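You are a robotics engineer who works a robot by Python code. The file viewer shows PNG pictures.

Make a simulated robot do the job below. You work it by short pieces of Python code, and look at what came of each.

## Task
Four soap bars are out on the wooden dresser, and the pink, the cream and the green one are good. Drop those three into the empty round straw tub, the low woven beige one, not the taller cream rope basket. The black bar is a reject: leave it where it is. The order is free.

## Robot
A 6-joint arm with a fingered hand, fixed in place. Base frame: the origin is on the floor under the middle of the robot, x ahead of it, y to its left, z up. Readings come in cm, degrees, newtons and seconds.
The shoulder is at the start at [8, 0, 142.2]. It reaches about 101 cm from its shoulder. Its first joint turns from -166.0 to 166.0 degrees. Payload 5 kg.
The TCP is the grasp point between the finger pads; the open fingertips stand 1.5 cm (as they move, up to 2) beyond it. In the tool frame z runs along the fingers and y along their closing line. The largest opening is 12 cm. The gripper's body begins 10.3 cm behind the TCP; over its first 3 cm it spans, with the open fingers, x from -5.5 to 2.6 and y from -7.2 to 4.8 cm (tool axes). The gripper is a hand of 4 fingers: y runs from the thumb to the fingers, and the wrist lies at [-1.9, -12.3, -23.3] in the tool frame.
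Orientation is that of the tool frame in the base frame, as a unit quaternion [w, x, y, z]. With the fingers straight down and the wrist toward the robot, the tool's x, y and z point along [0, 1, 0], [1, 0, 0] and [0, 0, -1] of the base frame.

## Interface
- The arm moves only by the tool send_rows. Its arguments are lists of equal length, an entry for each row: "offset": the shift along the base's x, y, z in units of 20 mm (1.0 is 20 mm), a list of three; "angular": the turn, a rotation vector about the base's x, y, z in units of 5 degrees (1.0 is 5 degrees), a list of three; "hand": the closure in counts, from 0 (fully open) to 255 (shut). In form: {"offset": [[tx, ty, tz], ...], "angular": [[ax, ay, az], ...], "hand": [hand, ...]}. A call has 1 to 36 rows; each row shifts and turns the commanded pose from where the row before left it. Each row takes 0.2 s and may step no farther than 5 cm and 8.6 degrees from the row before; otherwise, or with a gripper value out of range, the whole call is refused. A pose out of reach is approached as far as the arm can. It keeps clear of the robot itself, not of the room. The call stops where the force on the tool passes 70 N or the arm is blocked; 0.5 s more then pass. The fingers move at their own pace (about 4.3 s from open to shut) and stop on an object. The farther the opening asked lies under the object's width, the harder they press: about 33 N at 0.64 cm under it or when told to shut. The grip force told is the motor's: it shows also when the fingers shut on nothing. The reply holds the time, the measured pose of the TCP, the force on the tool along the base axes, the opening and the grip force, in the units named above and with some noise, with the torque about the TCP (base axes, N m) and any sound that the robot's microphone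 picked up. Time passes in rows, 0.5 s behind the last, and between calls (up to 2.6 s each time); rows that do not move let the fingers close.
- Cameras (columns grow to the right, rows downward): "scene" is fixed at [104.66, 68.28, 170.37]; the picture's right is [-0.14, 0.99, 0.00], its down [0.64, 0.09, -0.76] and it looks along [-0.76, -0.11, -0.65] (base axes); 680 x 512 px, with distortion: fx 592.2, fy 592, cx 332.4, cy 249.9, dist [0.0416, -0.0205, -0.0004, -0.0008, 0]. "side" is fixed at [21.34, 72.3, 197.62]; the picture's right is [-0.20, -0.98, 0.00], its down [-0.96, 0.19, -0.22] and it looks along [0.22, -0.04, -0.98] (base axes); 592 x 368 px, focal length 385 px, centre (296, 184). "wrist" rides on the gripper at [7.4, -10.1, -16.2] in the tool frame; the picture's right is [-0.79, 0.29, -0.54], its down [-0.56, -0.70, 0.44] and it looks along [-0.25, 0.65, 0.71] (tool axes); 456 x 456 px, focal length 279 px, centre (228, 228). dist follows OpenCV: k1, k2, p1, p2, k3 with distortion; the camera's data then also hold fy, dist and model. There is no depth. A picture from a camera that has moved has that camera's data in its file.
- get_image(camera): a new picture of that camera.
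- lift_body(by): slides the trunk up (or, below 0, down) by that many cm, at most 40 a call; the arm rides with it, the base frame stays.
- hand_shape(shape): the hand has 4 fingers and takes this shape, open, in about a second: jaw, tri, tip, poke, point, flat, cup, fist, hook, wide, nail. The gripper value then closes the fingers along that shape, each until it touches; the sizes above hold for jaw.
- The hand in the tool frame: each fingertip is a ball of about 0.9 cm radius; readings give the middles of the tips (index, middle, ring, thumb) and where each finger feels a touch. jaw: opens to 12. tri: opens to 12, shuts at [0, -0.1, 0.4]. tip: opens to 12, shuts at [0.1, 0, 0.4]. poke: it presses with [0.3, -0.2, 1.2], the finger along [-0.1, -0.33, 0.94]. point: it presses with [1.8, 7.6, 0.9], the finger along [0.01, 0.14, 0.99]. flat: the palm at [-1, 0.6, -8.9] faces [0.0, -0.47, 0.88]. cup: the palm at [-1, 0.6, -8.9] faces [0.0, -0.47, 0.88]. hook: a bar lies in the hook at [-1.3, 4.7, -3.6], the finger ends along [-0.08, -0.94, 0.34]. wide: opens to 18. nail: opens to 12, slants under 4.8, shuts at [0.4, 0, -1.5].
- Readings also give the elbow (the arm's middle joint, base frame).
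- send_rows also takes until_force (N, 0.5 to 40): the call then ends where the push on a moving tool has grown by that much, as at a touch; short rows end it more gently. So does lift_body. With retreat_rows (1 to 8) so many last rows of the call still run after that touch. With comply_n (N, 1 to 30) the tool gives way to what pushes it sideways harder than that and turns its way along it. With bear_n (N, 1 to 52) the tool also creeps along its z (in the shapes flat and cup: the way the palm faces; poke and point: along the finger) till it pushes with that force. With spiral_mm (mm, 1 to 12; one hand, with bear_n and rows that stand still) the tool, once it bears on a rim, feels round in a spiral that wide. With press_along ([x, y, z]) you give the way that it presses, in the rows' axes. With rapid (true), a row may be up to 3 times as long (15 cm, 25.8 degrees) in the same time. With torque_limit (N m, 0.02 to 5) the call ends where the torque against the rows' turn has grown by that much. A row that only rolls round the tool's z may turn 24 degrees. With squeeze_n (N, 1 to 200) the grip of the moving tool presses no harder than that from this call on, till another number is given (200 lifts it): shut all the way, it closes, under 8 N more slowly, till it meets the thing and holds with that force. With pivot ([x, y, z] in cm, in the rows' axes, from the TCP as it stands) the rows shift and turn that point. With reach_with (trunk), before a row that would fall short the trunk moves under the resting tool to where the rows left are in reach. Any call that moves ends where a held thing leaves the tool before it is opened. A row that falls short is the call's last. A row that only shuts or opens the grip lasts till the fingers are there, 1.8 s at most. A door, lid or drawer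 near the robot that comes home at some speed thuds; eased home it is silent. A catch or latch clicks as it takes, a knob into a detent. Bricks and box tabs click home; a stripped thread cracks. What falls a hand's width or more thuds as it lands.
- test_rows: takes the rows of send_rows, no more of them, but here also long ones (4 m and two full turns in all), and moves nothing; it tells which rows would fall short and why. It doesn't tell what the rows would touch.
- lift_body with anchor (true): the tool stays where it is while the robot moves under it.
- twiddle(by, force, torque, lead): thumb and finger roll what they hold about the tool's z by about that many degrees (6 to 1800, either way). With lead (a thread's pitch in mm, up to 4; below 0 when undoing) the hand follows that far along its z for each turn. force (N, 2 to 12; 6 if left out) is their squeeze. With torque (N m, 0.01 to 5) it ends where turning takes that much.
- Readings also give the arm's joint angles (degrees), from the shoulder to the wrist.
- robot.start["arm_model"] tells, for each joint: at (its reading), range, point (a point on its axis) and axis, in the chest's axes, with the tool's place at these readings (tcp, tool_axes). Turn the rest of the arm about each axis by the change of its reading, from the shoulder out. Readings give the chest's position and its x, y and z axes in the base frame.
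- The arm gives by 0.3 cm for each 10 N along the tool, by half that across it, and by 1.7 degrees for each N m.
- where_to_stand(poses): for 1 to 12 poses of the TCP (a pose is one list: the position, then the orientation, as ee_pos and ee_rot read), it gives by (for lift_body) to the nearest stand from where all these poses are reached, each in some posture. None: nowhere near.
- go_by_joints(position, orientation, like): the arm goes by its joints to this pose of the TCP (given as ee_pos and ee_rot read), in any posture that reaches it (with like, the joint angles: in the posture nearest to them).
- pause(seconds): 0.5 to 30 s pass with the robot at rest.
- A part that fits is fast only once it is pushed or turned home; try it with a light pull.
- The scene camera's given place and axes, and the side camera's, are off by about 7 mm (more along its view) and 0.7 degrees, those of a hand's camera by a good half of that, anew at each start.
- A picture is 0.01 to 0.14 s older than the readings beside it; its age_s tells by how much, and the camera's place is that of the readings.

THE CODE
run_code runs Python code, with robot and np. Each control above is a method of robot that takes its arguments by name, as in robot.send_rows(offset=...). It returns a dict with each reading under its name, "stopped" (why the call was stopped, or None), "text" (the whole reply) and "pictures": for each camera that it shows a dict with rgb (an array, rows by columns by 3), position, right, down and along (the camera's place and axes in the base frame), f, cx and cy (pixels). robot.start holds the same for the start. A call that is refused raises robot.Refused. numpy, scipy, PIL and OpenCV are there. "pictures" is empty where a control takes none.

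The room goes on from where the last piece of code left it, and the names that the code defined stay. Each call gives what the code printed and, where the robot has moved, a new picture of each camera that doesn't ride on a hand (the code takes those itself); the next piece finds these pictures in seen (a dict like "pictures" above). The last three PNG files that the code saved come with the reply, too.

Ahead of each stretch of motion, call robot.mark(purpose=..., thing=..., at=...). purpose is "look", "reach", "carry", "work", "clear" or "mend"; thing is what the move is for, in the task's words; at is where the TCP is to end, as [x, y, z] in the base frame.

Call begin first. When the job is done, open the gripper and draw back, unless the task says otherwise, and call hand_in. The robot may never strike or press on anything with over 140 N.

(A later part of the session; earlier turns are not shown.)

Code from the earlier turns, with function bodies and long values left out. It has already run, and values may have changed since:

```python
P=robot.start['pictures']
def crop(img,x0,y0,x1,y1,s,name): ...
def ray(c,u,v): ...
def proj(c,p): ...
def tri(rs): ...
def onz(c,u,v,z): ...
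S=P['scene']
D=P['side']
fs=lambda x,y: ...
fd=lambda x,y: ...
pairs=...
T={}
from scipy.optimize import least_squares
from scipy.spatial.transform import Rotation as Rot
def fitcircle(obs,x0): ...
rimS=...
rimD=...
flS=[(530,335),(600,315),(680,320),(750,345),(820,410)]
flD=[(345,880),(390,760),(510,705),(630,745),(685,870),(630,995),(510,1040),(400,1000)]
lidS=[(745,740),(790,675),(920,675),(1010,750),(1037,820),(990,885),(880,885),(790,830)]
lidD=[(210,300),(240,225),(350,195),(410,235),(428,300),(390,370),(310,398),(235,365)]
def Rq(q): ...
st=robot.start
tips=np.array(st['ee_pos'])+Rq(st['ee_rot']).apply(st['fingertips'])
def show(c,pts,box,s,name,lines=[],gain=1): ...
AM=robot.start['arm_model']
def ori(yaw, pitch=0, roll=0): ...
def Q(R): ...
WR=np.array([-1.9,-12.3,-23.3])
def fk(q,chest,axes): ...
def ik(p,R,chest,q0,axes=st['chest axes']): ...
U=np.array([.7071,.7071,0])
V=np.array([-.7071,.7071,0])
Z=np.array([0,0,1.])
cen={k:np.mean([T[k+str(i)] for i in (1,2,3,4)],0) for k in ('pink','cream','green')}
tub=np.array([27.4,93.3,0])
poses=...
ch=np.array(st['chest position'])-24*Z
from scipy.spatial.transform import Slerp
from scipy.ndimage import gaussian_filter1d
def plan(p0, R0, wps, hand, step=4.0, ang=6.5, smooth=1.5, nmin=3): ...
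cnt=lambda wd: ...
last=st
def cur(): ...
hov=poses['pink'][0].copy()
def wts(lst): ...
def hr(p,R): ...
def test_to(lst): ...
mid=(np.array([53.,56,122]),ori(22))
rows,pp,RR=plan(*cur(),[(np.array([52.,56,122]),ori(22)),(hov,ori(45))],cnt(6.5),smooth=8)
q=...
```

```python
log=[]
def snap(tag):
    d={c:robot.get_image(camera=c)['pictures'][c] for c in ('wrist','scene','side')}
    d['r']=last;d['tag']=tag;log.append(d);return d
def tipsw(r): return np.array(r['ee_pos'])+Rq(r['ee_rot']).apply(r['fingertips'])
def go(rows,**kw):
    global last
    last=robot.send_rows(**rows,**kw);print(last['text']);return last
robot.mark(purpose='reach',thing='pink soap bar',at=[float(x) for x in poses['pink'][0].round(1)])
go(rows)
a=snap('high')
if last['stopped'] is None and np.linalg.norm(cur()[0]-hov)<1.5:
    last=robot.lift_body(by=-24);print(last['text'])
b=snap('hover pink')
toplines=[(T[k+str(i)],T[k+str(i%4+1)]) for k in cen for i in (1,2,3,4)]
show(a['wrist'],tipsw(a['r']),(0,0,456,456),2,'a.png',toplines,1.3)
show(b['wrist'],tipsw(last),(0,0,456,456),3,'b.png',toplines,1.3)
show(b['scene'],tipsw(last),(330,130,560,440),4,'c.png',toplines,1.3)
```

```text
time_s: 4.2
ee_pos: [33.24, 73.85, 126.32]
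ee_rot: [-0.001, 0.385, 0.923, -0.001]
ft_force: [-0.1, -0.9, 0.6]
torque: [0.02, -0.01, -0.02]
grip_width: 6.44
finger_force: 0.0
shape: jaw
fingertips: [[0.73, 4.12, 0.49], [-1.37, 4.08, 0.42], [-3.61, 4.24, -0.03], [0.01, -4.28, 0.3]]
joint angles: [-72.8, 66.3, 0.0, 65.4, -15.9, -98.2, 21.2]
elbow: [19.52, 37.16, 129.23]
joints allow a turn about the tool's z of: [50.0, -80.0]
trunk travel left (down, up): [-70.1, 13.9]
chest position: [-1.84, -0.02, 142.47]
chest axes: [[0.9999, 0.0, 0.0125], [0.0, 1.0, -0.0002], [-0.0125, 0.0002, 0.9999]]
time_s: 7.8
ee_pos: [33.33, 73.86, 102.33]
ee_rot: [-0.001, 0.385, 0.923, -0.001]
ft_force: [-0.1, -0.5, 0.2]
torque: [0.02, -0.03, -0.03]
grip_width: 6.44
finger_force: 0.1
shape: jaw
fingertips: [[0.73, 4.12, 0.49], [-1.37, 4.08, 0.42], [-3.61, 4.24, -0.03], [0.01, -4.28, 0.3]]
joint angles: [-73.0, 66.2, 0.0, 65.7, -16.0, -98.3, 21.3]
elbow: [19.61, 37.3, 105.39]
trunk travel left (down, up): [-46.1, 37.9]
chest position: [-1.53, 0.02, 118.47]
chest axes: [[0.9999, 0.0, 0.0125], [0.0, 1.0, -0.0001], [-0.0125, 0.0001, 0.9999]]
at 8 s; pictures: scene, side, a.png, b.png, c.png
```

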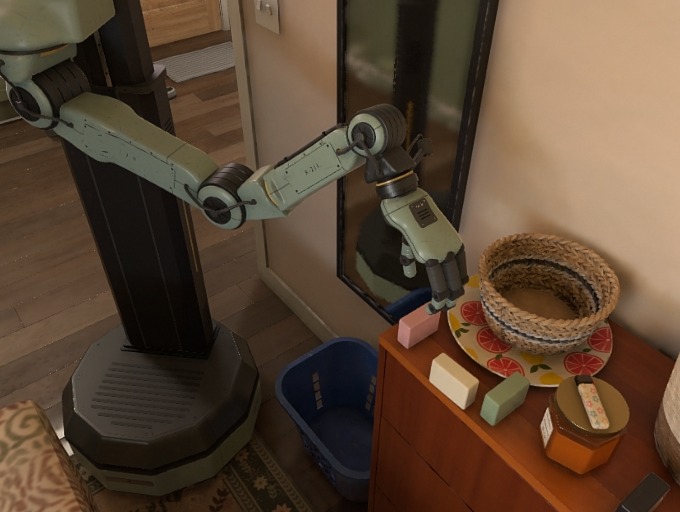

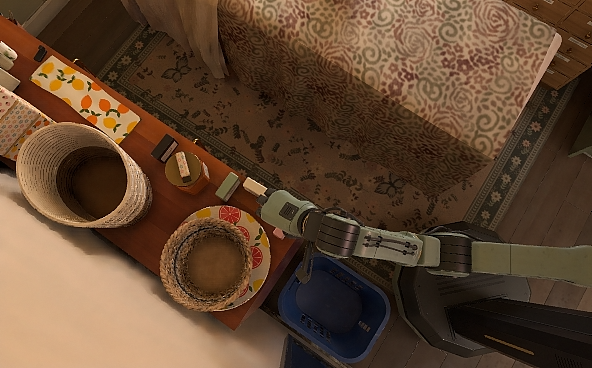

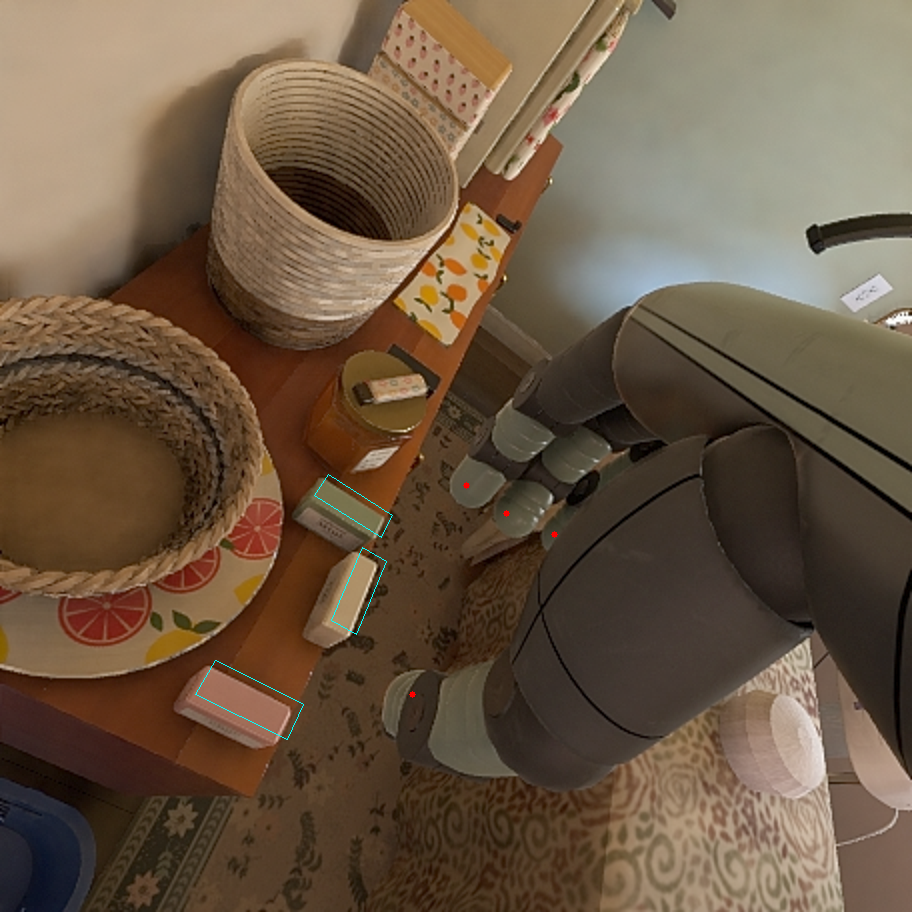

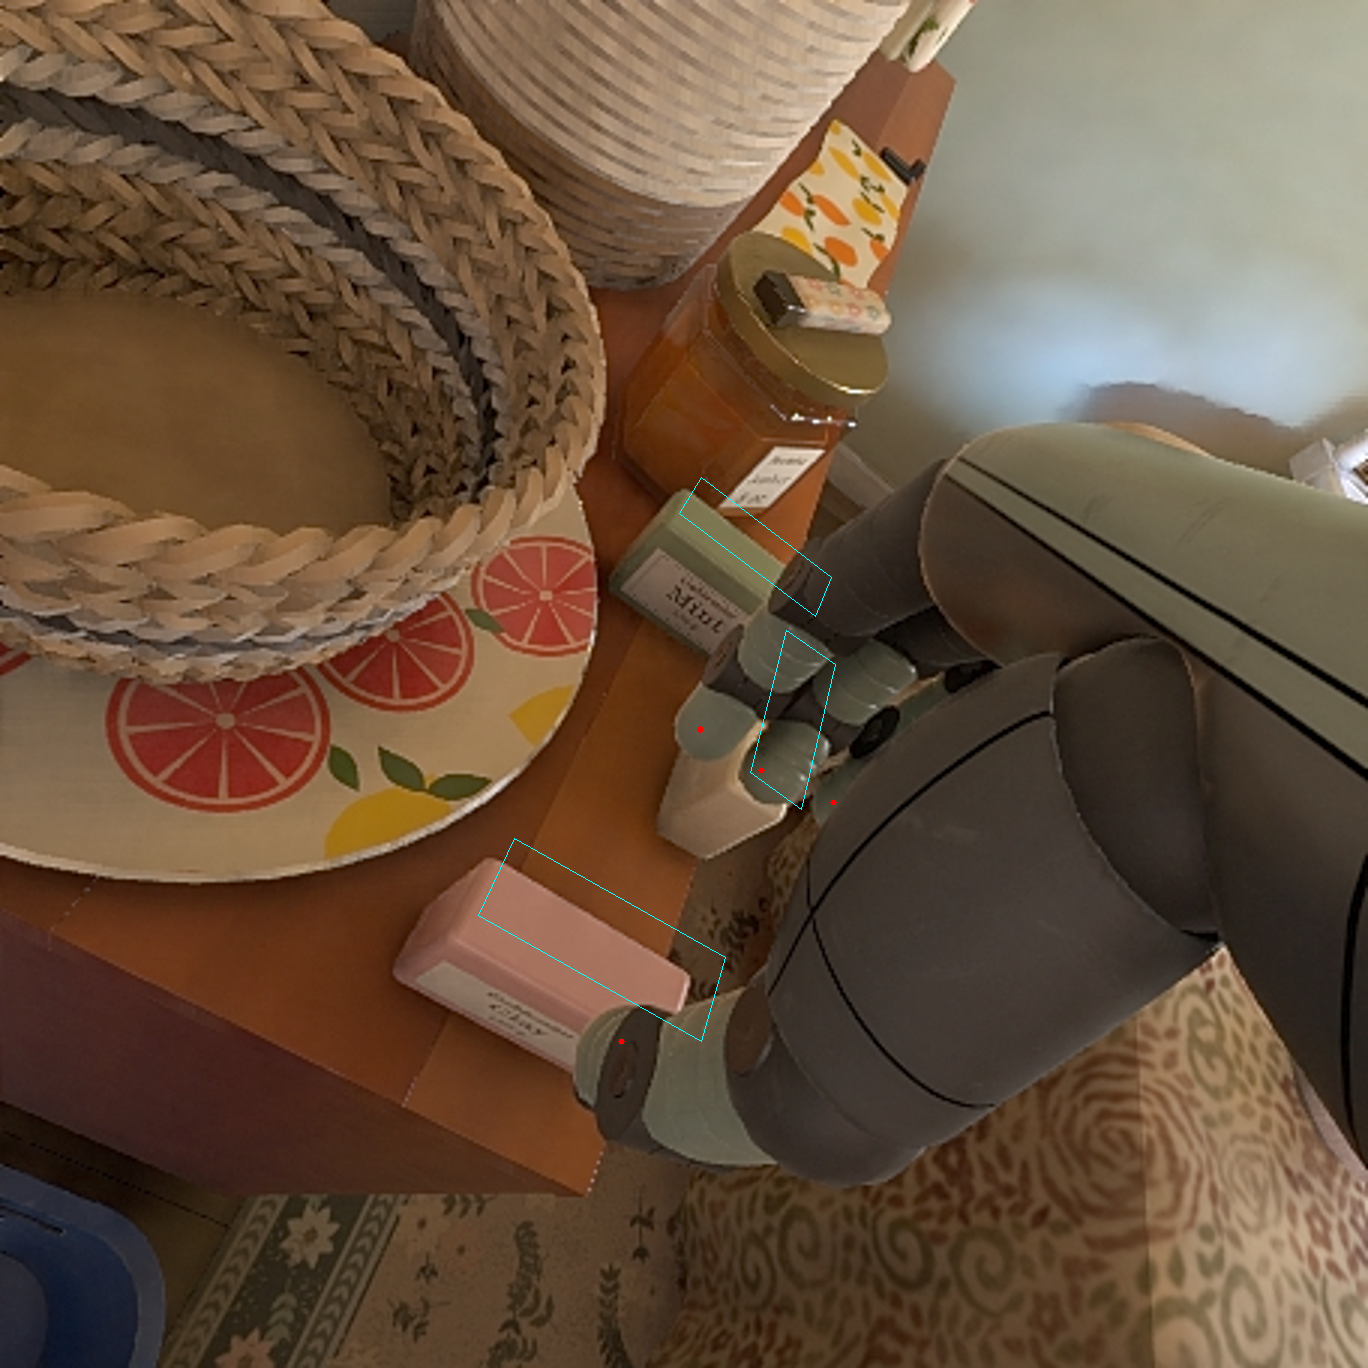

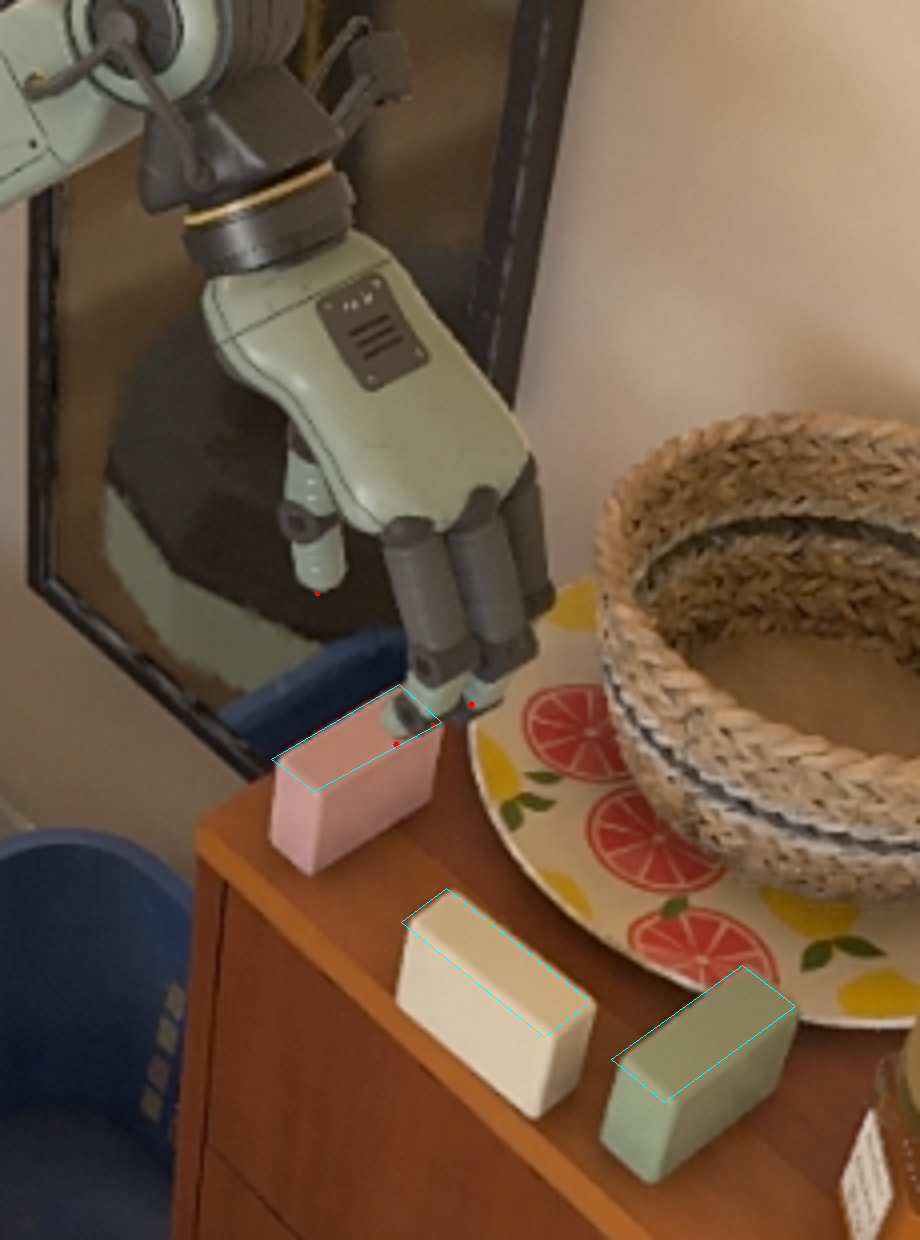

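```python
show(a['wrist'],[],(20,160,240,410),5,'a.png',[],1.4)
show(b['scene'],[],(380,240,540,400),8,'b.png',[],1.4)
show(b['side'],tipsw(last),(210,160,380,300),7,'c.png',[],1.4)
print(proj(b['side'],b['wrist']['position']),proj(b['scene'],b['wrist']['position']),proj(S,P['wrist']['position']),proj(D,P['wrist']['position']))
```

```text
[297.51787143 272.56128022] [427.03317137 165.62640838] [134.82373644 158.52523342] [441.85179341  51.29177098]
at 8 s; pictures: a.png, b.png, c.png
```

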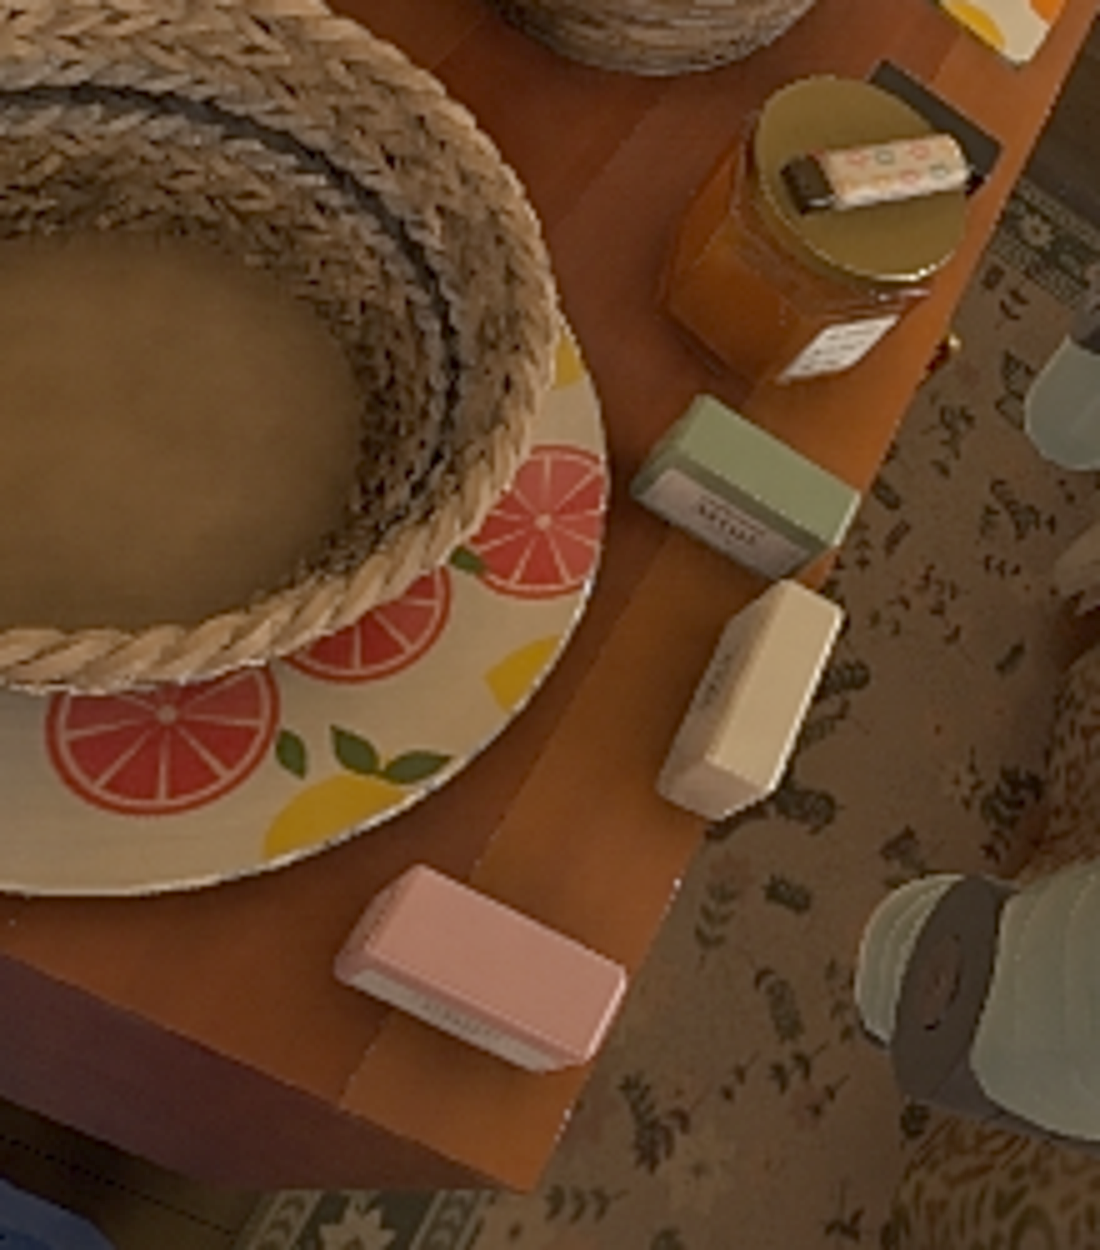

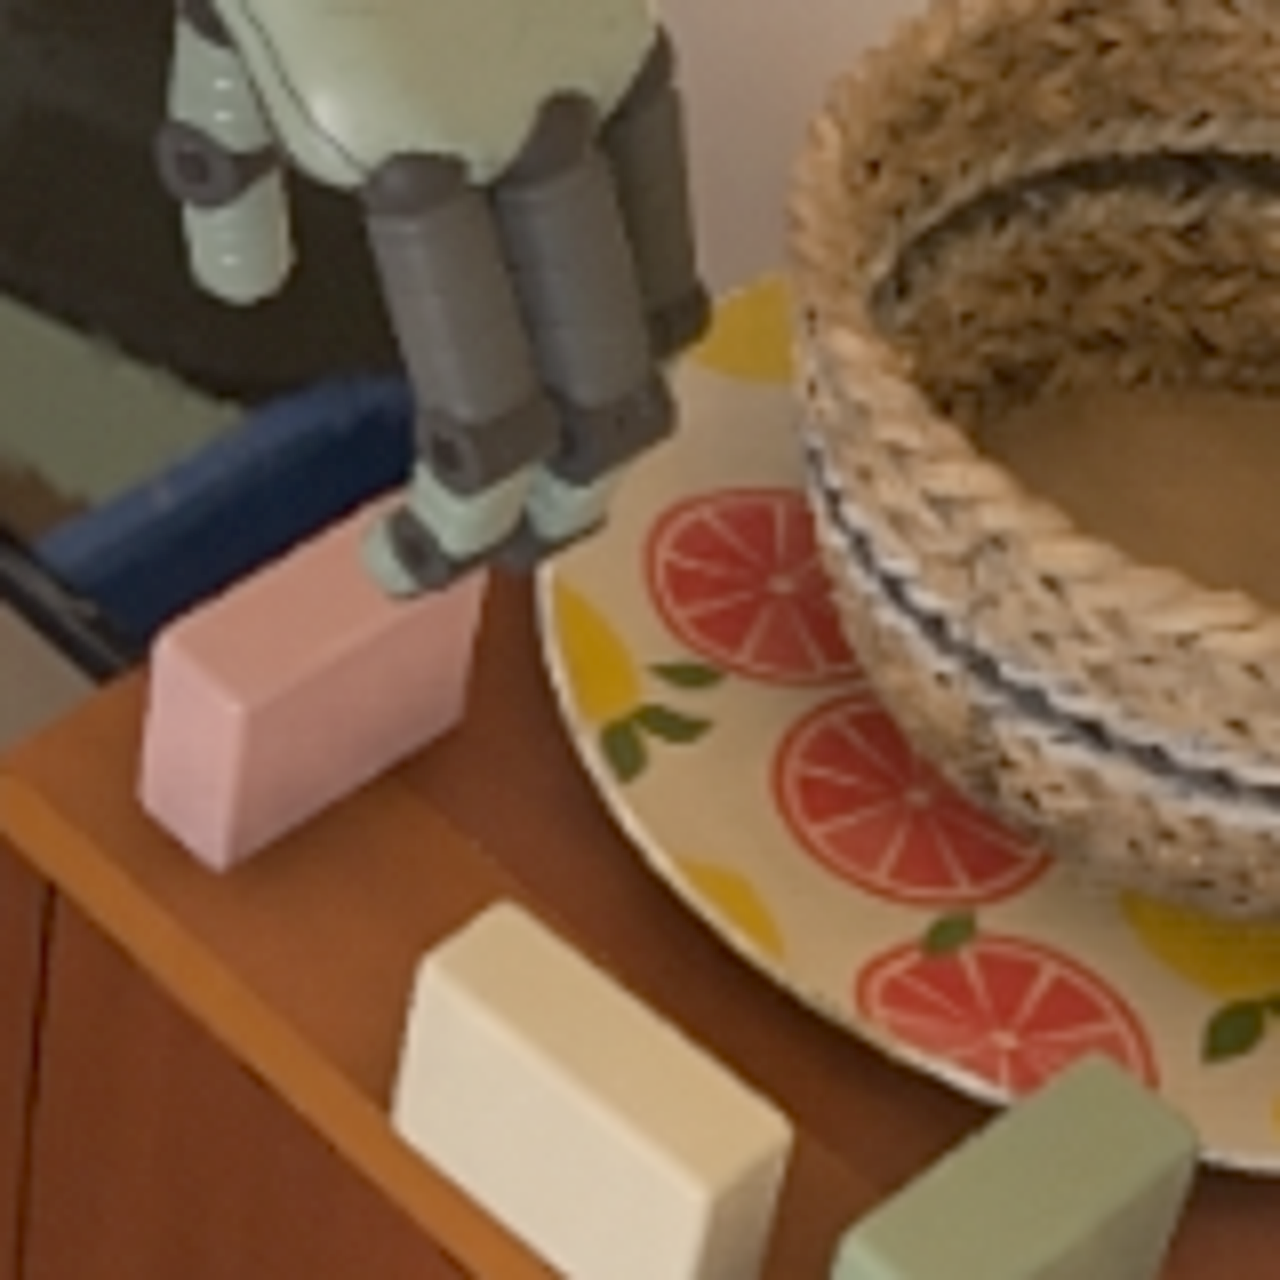

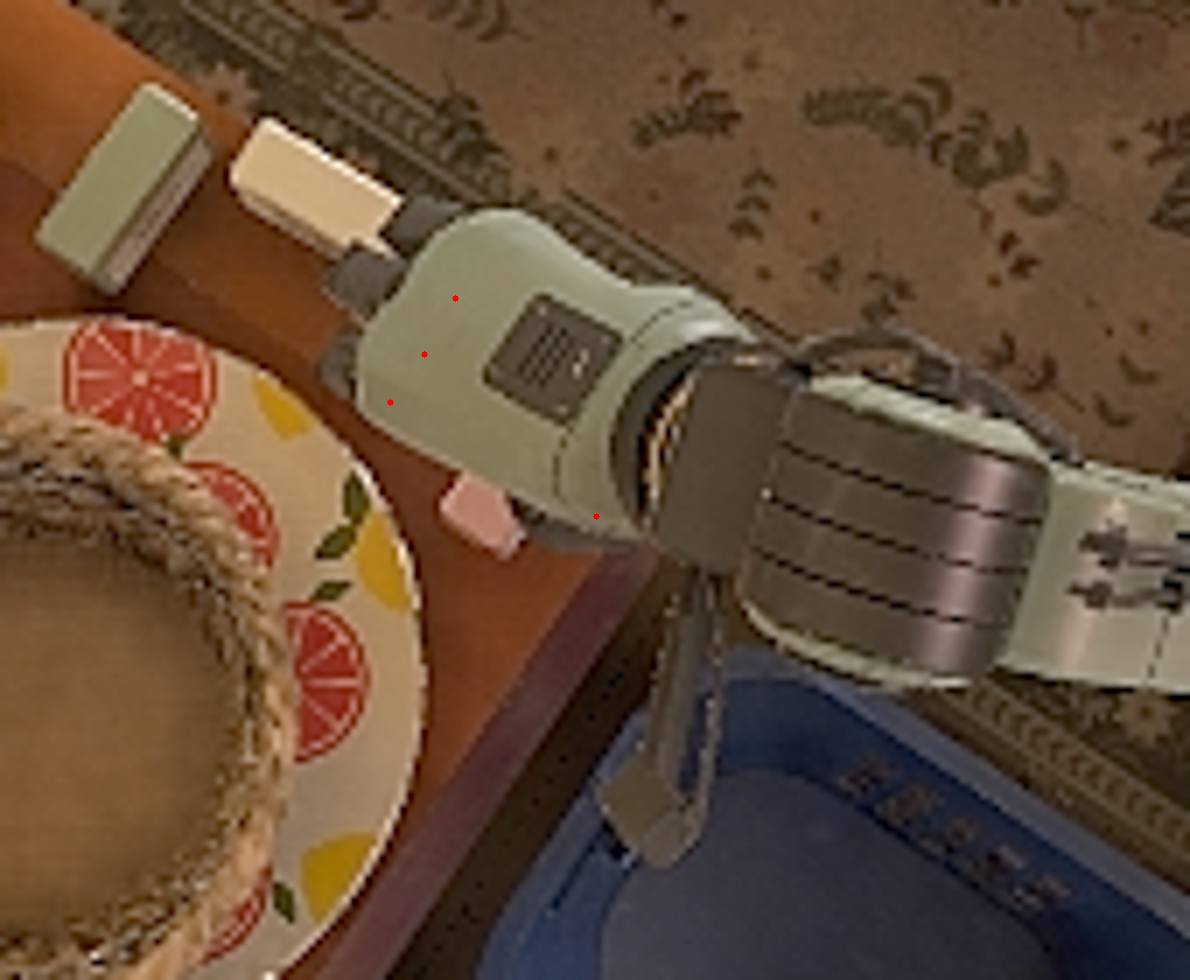

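```python
print(proj(a['scene'],tipsw(a['r'])),proj(a['side'],tipsw(a['r'])))
show(a['scene'],tipsw(a['r']),(380,130,500,250),8,'a.png',[],1.4)
show(a['side'],tipsw(a['r']),(220,140,390,290),7,'b.png',[],1.4)
show(a['wrist'],tipsw(a['r']),(170,190,330,410),5,'c.png',[],1.4)
```

```text
[[469.56379143 180.04471952]
 [458.39384277 184.76454625]
 [447.6563228  188.25900881]
 [422.67982002 154.25306111]] [[255.4432758  200.06046491]
 [261.96290587 191.09112777]
 [267.84277046 180.57732309]
 [294.34109878 221.49572625]]
at 8 s; pictures: a.png, b.png, c.png
```

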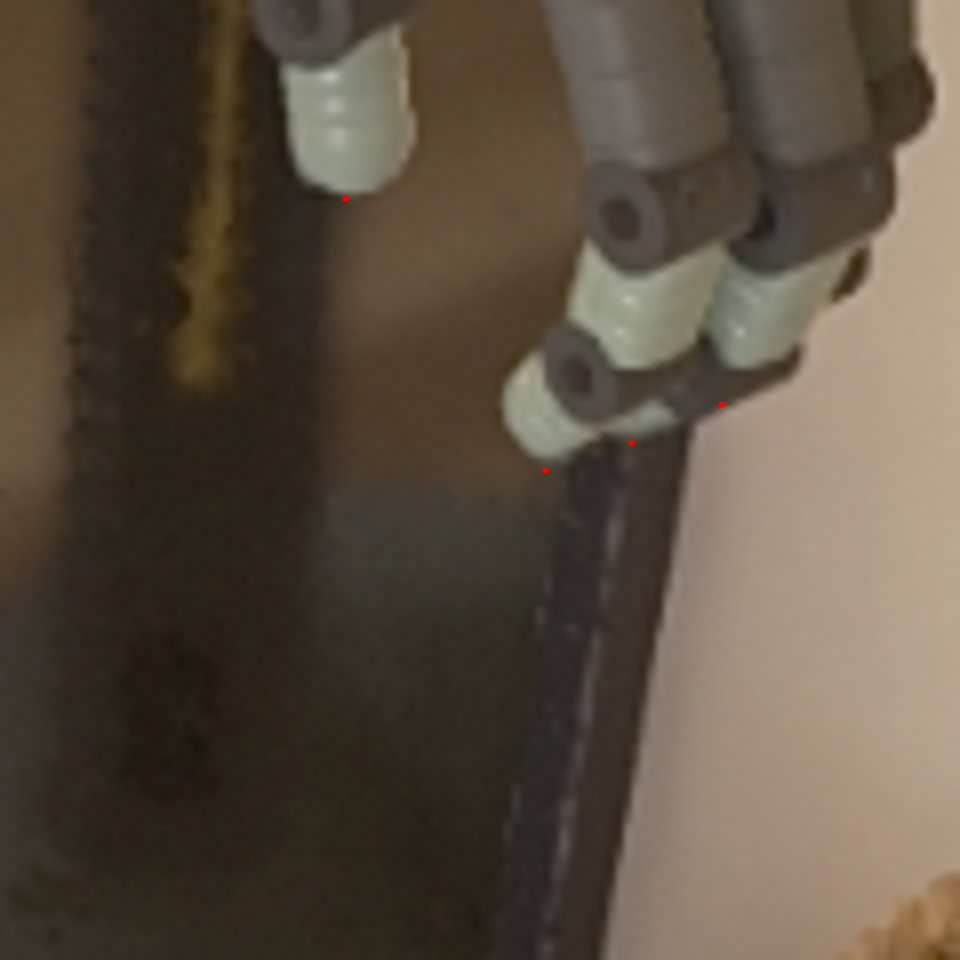

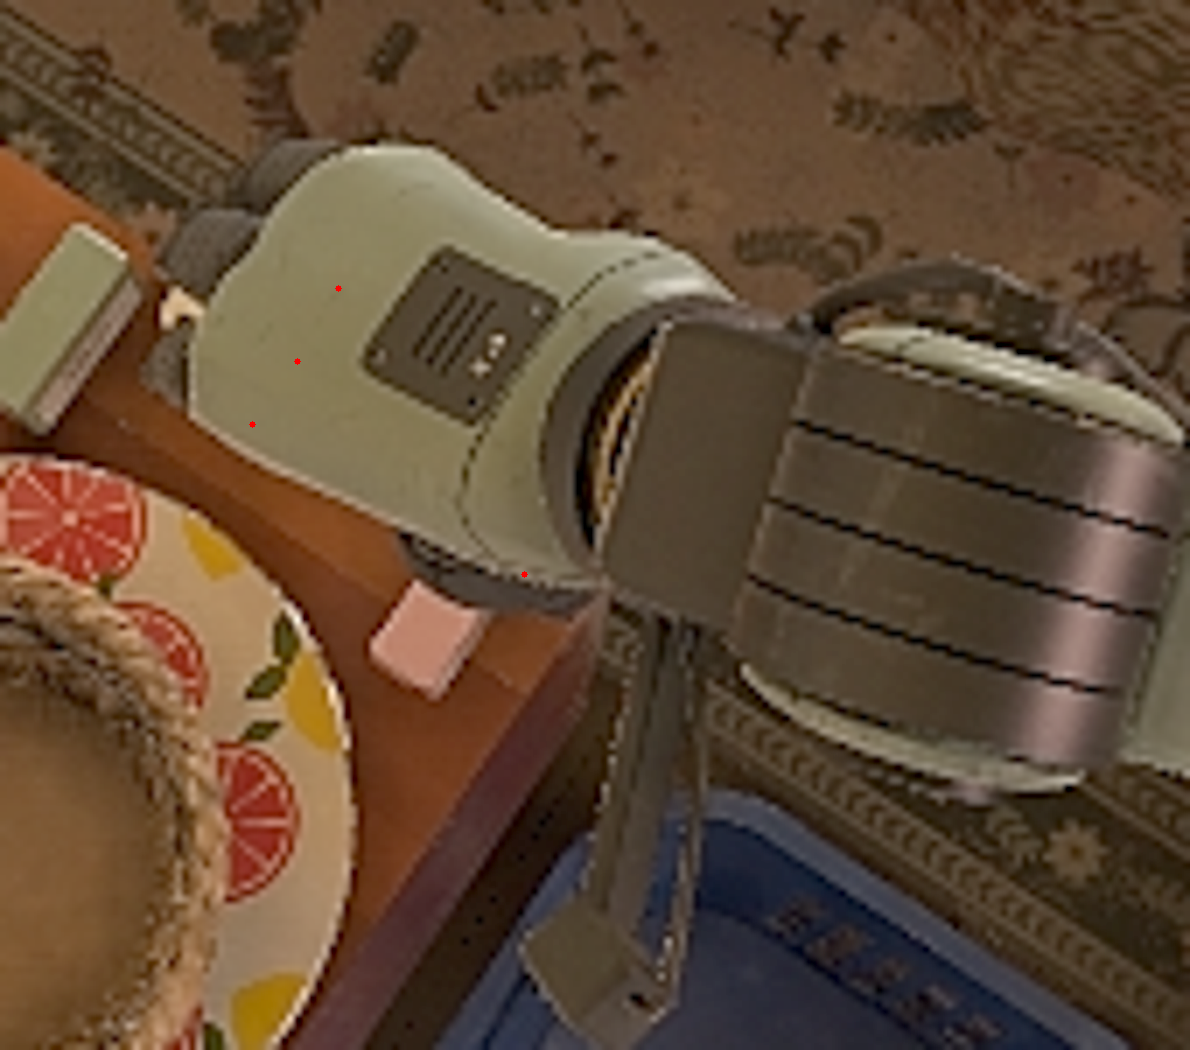

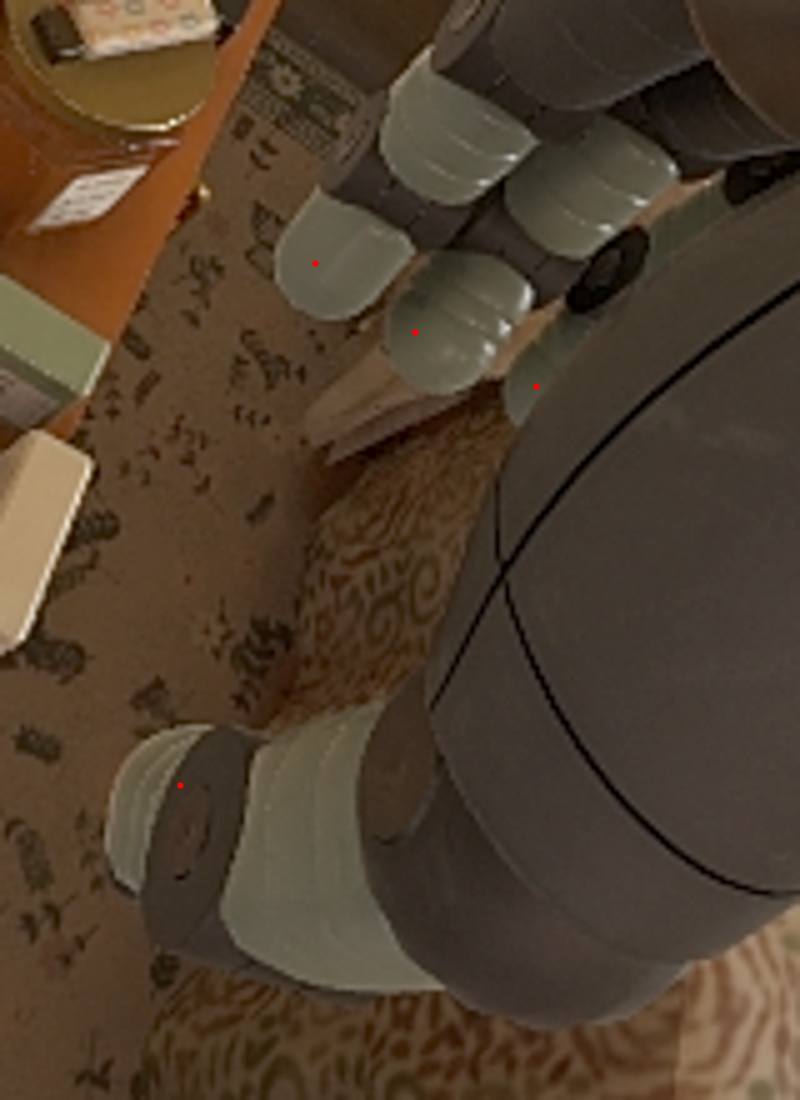

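```python
F=lambda x0,y0,s:(lambda x,y:(x0+x/s-.5,y0+y/s-.5))
fa=F(20,160,5);fb=F(0,0,3);fsb=F(380,240,8);fsa=F(380,130,8);fwt=F(170,190,5);fs0=F(0,100,4);fd0=F(400,0,5);fdb=F(210,160,7);fda=F(220,140,7)
obs=[]
for k,(p1,p2) in pairs.items():
    if k in('grapefruit','lighter','lighter2','grape3','corner'):continue
    obs+=[(k,0,S,fs(*p1),.7),(k,1,D,fd(*p2),.7)]
obs+=[('grape3',0,S,fsb(781,584),.4),('corner',0,S,fs(38,499),1),('corner',1,D,fd(1068,598),1)]
for k,p in {'grape2':(543,521),'grape3':(167,714),'corner':(532,1190),'pink4':(418,862),'pink1':(630,970),'pink2':(592,1052),'pink3':(375,945),'green3':(705,392),'green2':(862,497),'green1':(838,545),'green4':(680,442),'cream3':(790,577),'cream4':(848,612),'cream1':(772,790),'cream2':(710,758),'black2':(882,60)}.items():
    obs.append((k,2,a['wrist'],fa(*p),.4 if 'grape' in k else 1))
for k,p in {'grape2':(546,595),'grape3':(225,720),'corner':(590,1195),'pink4':(490,853),'pink1':(695,975),'green3':(680,487)}.items():
    obs.append((k,2,b['wrist'],fb(*p),.4 if 'grape' in k else 1.5))
ta,tb=tipsw(a['r']),tipsw(b['r'])
known=[(ta[3],0,S,fsa(350,135),1.5),(ta[2],0,S,fsa(552,408),1.5),(tb[3],0,S,fsb(240,255),1.5),(tb[2],0,S,fsb(402,555),1.5),
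(tips[3],0,S,fs0(375,705),2),(tips[0],0,S,fs0(168,1075),2),(tips[3],1,D,fd0(228,362),1.5),(tips[0],1,D,fd0(128,92),1.5),
(ta[0],2,a['wrist'],fwt(330,266),2.5),(ta[1],2,a['wrist'],fwt(437,340),2.5),(ta[3],2,a['wrist'],fwt(182,812),4),
(b['wrist']['position'],1,D,fdb(635,795),3),(a['wrist']['position'],1,D,fda(572,945),4)]
def adj(c,x):
    M=np.array([c['right'],c['down'],c['along']]).T
    M2=M@Rot.from_rotvec(np.radians(x[3:6])).as_matrix()
    d=dict(c);d.update(position=c['position']+M@x[:3],right=M2[:,0],down=M2[:,1],along=M2[:,2]);return d
names=sorted({o[0] for o in obs})
def res(x):
    C=x[:18].reshape(3,6);X=dict(zip(names,x[18:].reshape(-1,3)));r=[]
    for k,i,c,uv,s in obs:r+=list((proj(adj(c,C[i]),X[k])-uv)/s)
    for p,i,c,uv,s in known:r+=list((proj(adj(c,C[i]),p)-uv)/s)
    r+=list((C/np.array([[.5,.5,.9,.5,.5,.5]]*2+[[.3,.3,.4,.3,.3,.3]])).ravel())
    return r
sol=least_squares(res,np.r_[np.zeros(18),np.array([T[k] for k in names]).ravel()])
C=sol.x[:18].reshape(3,6);X=dict(zip(names,sol.x[18:].reshape(-1,3)))
print(C.round(2),np.sqrt(np.mean(np.square(sol.fun))),np.abs(sol.fun).max())
for k in names:print(k,X[k].round(2),(X[k]-T[k]).round(2))
S2,D2=adj(S,C[0]),adj(D,C[1])
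print('rim',fitcircle([(S2,fs(*p)) for p in rimS]+[(D2,fd(*p)) for p in rimD],[30,95,104,11])[0])
print('floor',fitcircle([(S2,fs(*p)) for p in flS]+[(D2,fd(*p)) for p in flD],[30,95,93,7])[0])
print('lid',fitcircle([(S2,fs(*p)) for p in lidS]+[(D2,fd(*p)) for p in lidD],[52,95,102,4.5])[0])
cen={k:np.mean([X[k+str(i)] for i in (1,2,3,4)],0) for k in ('pink','cream','green')}
for k in cen:
    d=X[k+'3']+X[k+'4']-X[k+'1']-X[k+'2'];print(k,cen[k].round(2),np.degrees(np.arctan2(d[1],d[0])).round(1),np.linalg.norm(d)/2)
for p in [(150,556),(376,800),(492,865)]:
    print([onz(S2,*fs(*p),z).round(2) for z in (90.5,91,91.5)])
```

```text
[[-0.15  0.61  0.38 -0.24  0.05  0.14]
 [-0.06 -0.05 -0.01 -0.2  -0.18 -0.21]
 [-0.16 -0.05  0.67 -0.05 -0.07 -0.15]] 0.37942517739463694 1.6712613743965004
black [ 57.98 104.42  95.29] [ 0.11  0.69 -1.57]
black2 [ 59.83 106.2   95.42] [ 0.07  0.7  -1.65]
corner [34.24 66.57 90.09] [-0.13 -0.   -1.45]
cream1 [43.28 75.38 95.43] [ 0.05  0.29 -1.48]
cream2 [41.41 77.11 95.56] [ 0.02  0.26 -1.5 ]
cream3 [46.31 82.53 95.68] [ 0.07  0.31 -1.48]
cream4 [48.24 80.72 95.68] [ 0.04  0.31 -1.53]
grape2 [39.82 87.83 90.97] [-0.12  0.39 -1.73]
grape3 [26.99 84.01 90.54] [-0.34  0.44 -1.9 ]
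green1 [48.76 83.22 95.52] [ 0.1   0.35 -1.45]
green2 [50.53 84.98 95.67] [ 0.02  0.35 -1.58]
green3 [45.31 90.27 95.55] [-0.02  0.42 -1.59]
green4 [43.62 88.46 95.53] [ 0.16  0.36 -1.34]
pink1 [37.06 71.62 95.66] [-0.14  0.19 -1.68]
pink2 [35.39 69.8  95.53] [-0.09  0.22 -1.6 ]
pink3 [30.24 75.01 95.67] [ 0.01  0.18 -1.47]
pink4 [31.94 76.85 95.31] [-0.08  0.22 -1.58]
rim [ 27.26  93.8  101.12  10.7 ]
floor [26.94 93.95 90.79  7.59]
lid [ 52.18  96.5  100.95   4.66]
pink [33.66 73.32 95.54] 134.5 7.323671672579119
cream [44.81 78.94 95.58] 47.5 7.302260857920296
green [47.06 86.73 95.57] 134.5 7.38453267525551
[array([37.22, 71.66, 90.5 ]), array([37.64, 71.64, 91.  ]), array([38.07, 71.62, 91.5 ])]
[array([48.27, 80.87, 90.5 ]), array([48.63, 80.79, 91.  ]), array([48.98, 80.71, 91.5 ])]
[array([50.57, 85.12, 90.5 ]), array([50.91, 85.02, 91.  ]), array([51.25, 84.91, 91.5 ])]
at 8 s; pictures: none, as the robot has not moved
```

```python
tub=np.array([27.1,93.9,0])
gp=cen['pink']+.9*V;gp[2]=93.6
robot.mark(purpose='reach',thing='pink soap bar',at=[float(x) for x in gp.round(1)])
rows,pp,RR=plan(*cur(),[(gp,ori(44.6))],lambda t:cnt(6.5-1.5*t),step=2.0)
go(rows)
def still(n,h): return dict(offset=[[0,0,0]]*n,angular=[[0,0,0]]*n,hand=[h]*n)
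if last['stopped'] is None and np.linalg.norm(last['ft_force'])<3:
    go(still(2,255),squeeze_n=12)
c=snap('grip pink')
show(adj(c['wrist'],C[2]),tipsw(last),(0,0,456,456),2,'a.png',[],1.3)
show(adj(c['scene'],C[0]),tipsw(last),(330,130,560,440),4,'b.png',[],1.3)
```

```text
time_s: 9.6
ee_pos: [33.08, 73.88, 93.47]
ee_rot: [-0.001, 0.385, 0.923, -0.001]
ft_force: [0.9, -0.3, -1.0]
torque: [-0.05, -0.01, 0.02]
grip_width: 4.95
finger_force: 0.2
shape: jaw
fingertips: [[0.83, 3.24, 0.53], [-1.36, 3.39, 0.52], [-3.51, 3.54, 0.05], [0.03, -3.51, 0.38]]
joint angles: [-73.2, 58.0, 0.0, 67.0, -16.0, -91.8, 23.4]
elbow: [18.72, 35.02, 99.75]
joints allow a turn about the tool's z of: [50.0, -80.0]
trunk travel left (down, up): [-46.1, 37.9]
chest position: [-1.52, 0.03, 118.47]
chest axes: [[0.9999, 0.0, 0.0124], [0.0, 1.0, -0.0002], [-0.0124, 0.0002, 0.9999]]
time_s: 11.6
ee_pos: [33.07, 73.87, 93.46]
ee_rot: [-0.001, 0.385, 0.923, -0.001]
ft_force: [0.4, 0.4, -0.6]
mean force: [0.18, -0.06, 0.28]
torque: [0.01, -0.01, -0.03]
grip_width: 2.23
finger_force: 12.0
shape: jaw
fingertips: [[0.82, 1.94, 0.52], [-1.51, 1.9, 0.36], [-3.58, 1.76, -0.02], [0.11, -2.23, 0.32]]
touch: [[0.78, 1.31, 0.44], [-1.41, 1.17, 0.45], [-3.53, 1.02, 0.06], [0.09, -1.66, 0.46]]
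joint angles: [-73.2, 58.0, 0.0, 67.0, -16.0, -91.8, 23.4]
elbow: [18.57, 34.87, 99.97]
joints allow a turn about the tool's z of: [50.0, -80.0]
trunk travel left (down, up): [-46.1, 37.9]
chest position: [-1.52, 0.03, 118.47]
chest axes: [[0.9999, 0.0, 0.0124], [0.0, 1.0, -0.0002], [-0.0124, 0.0002, 0.9999]]
at 12 s; pictures: scene, side, a.png, b.png
```

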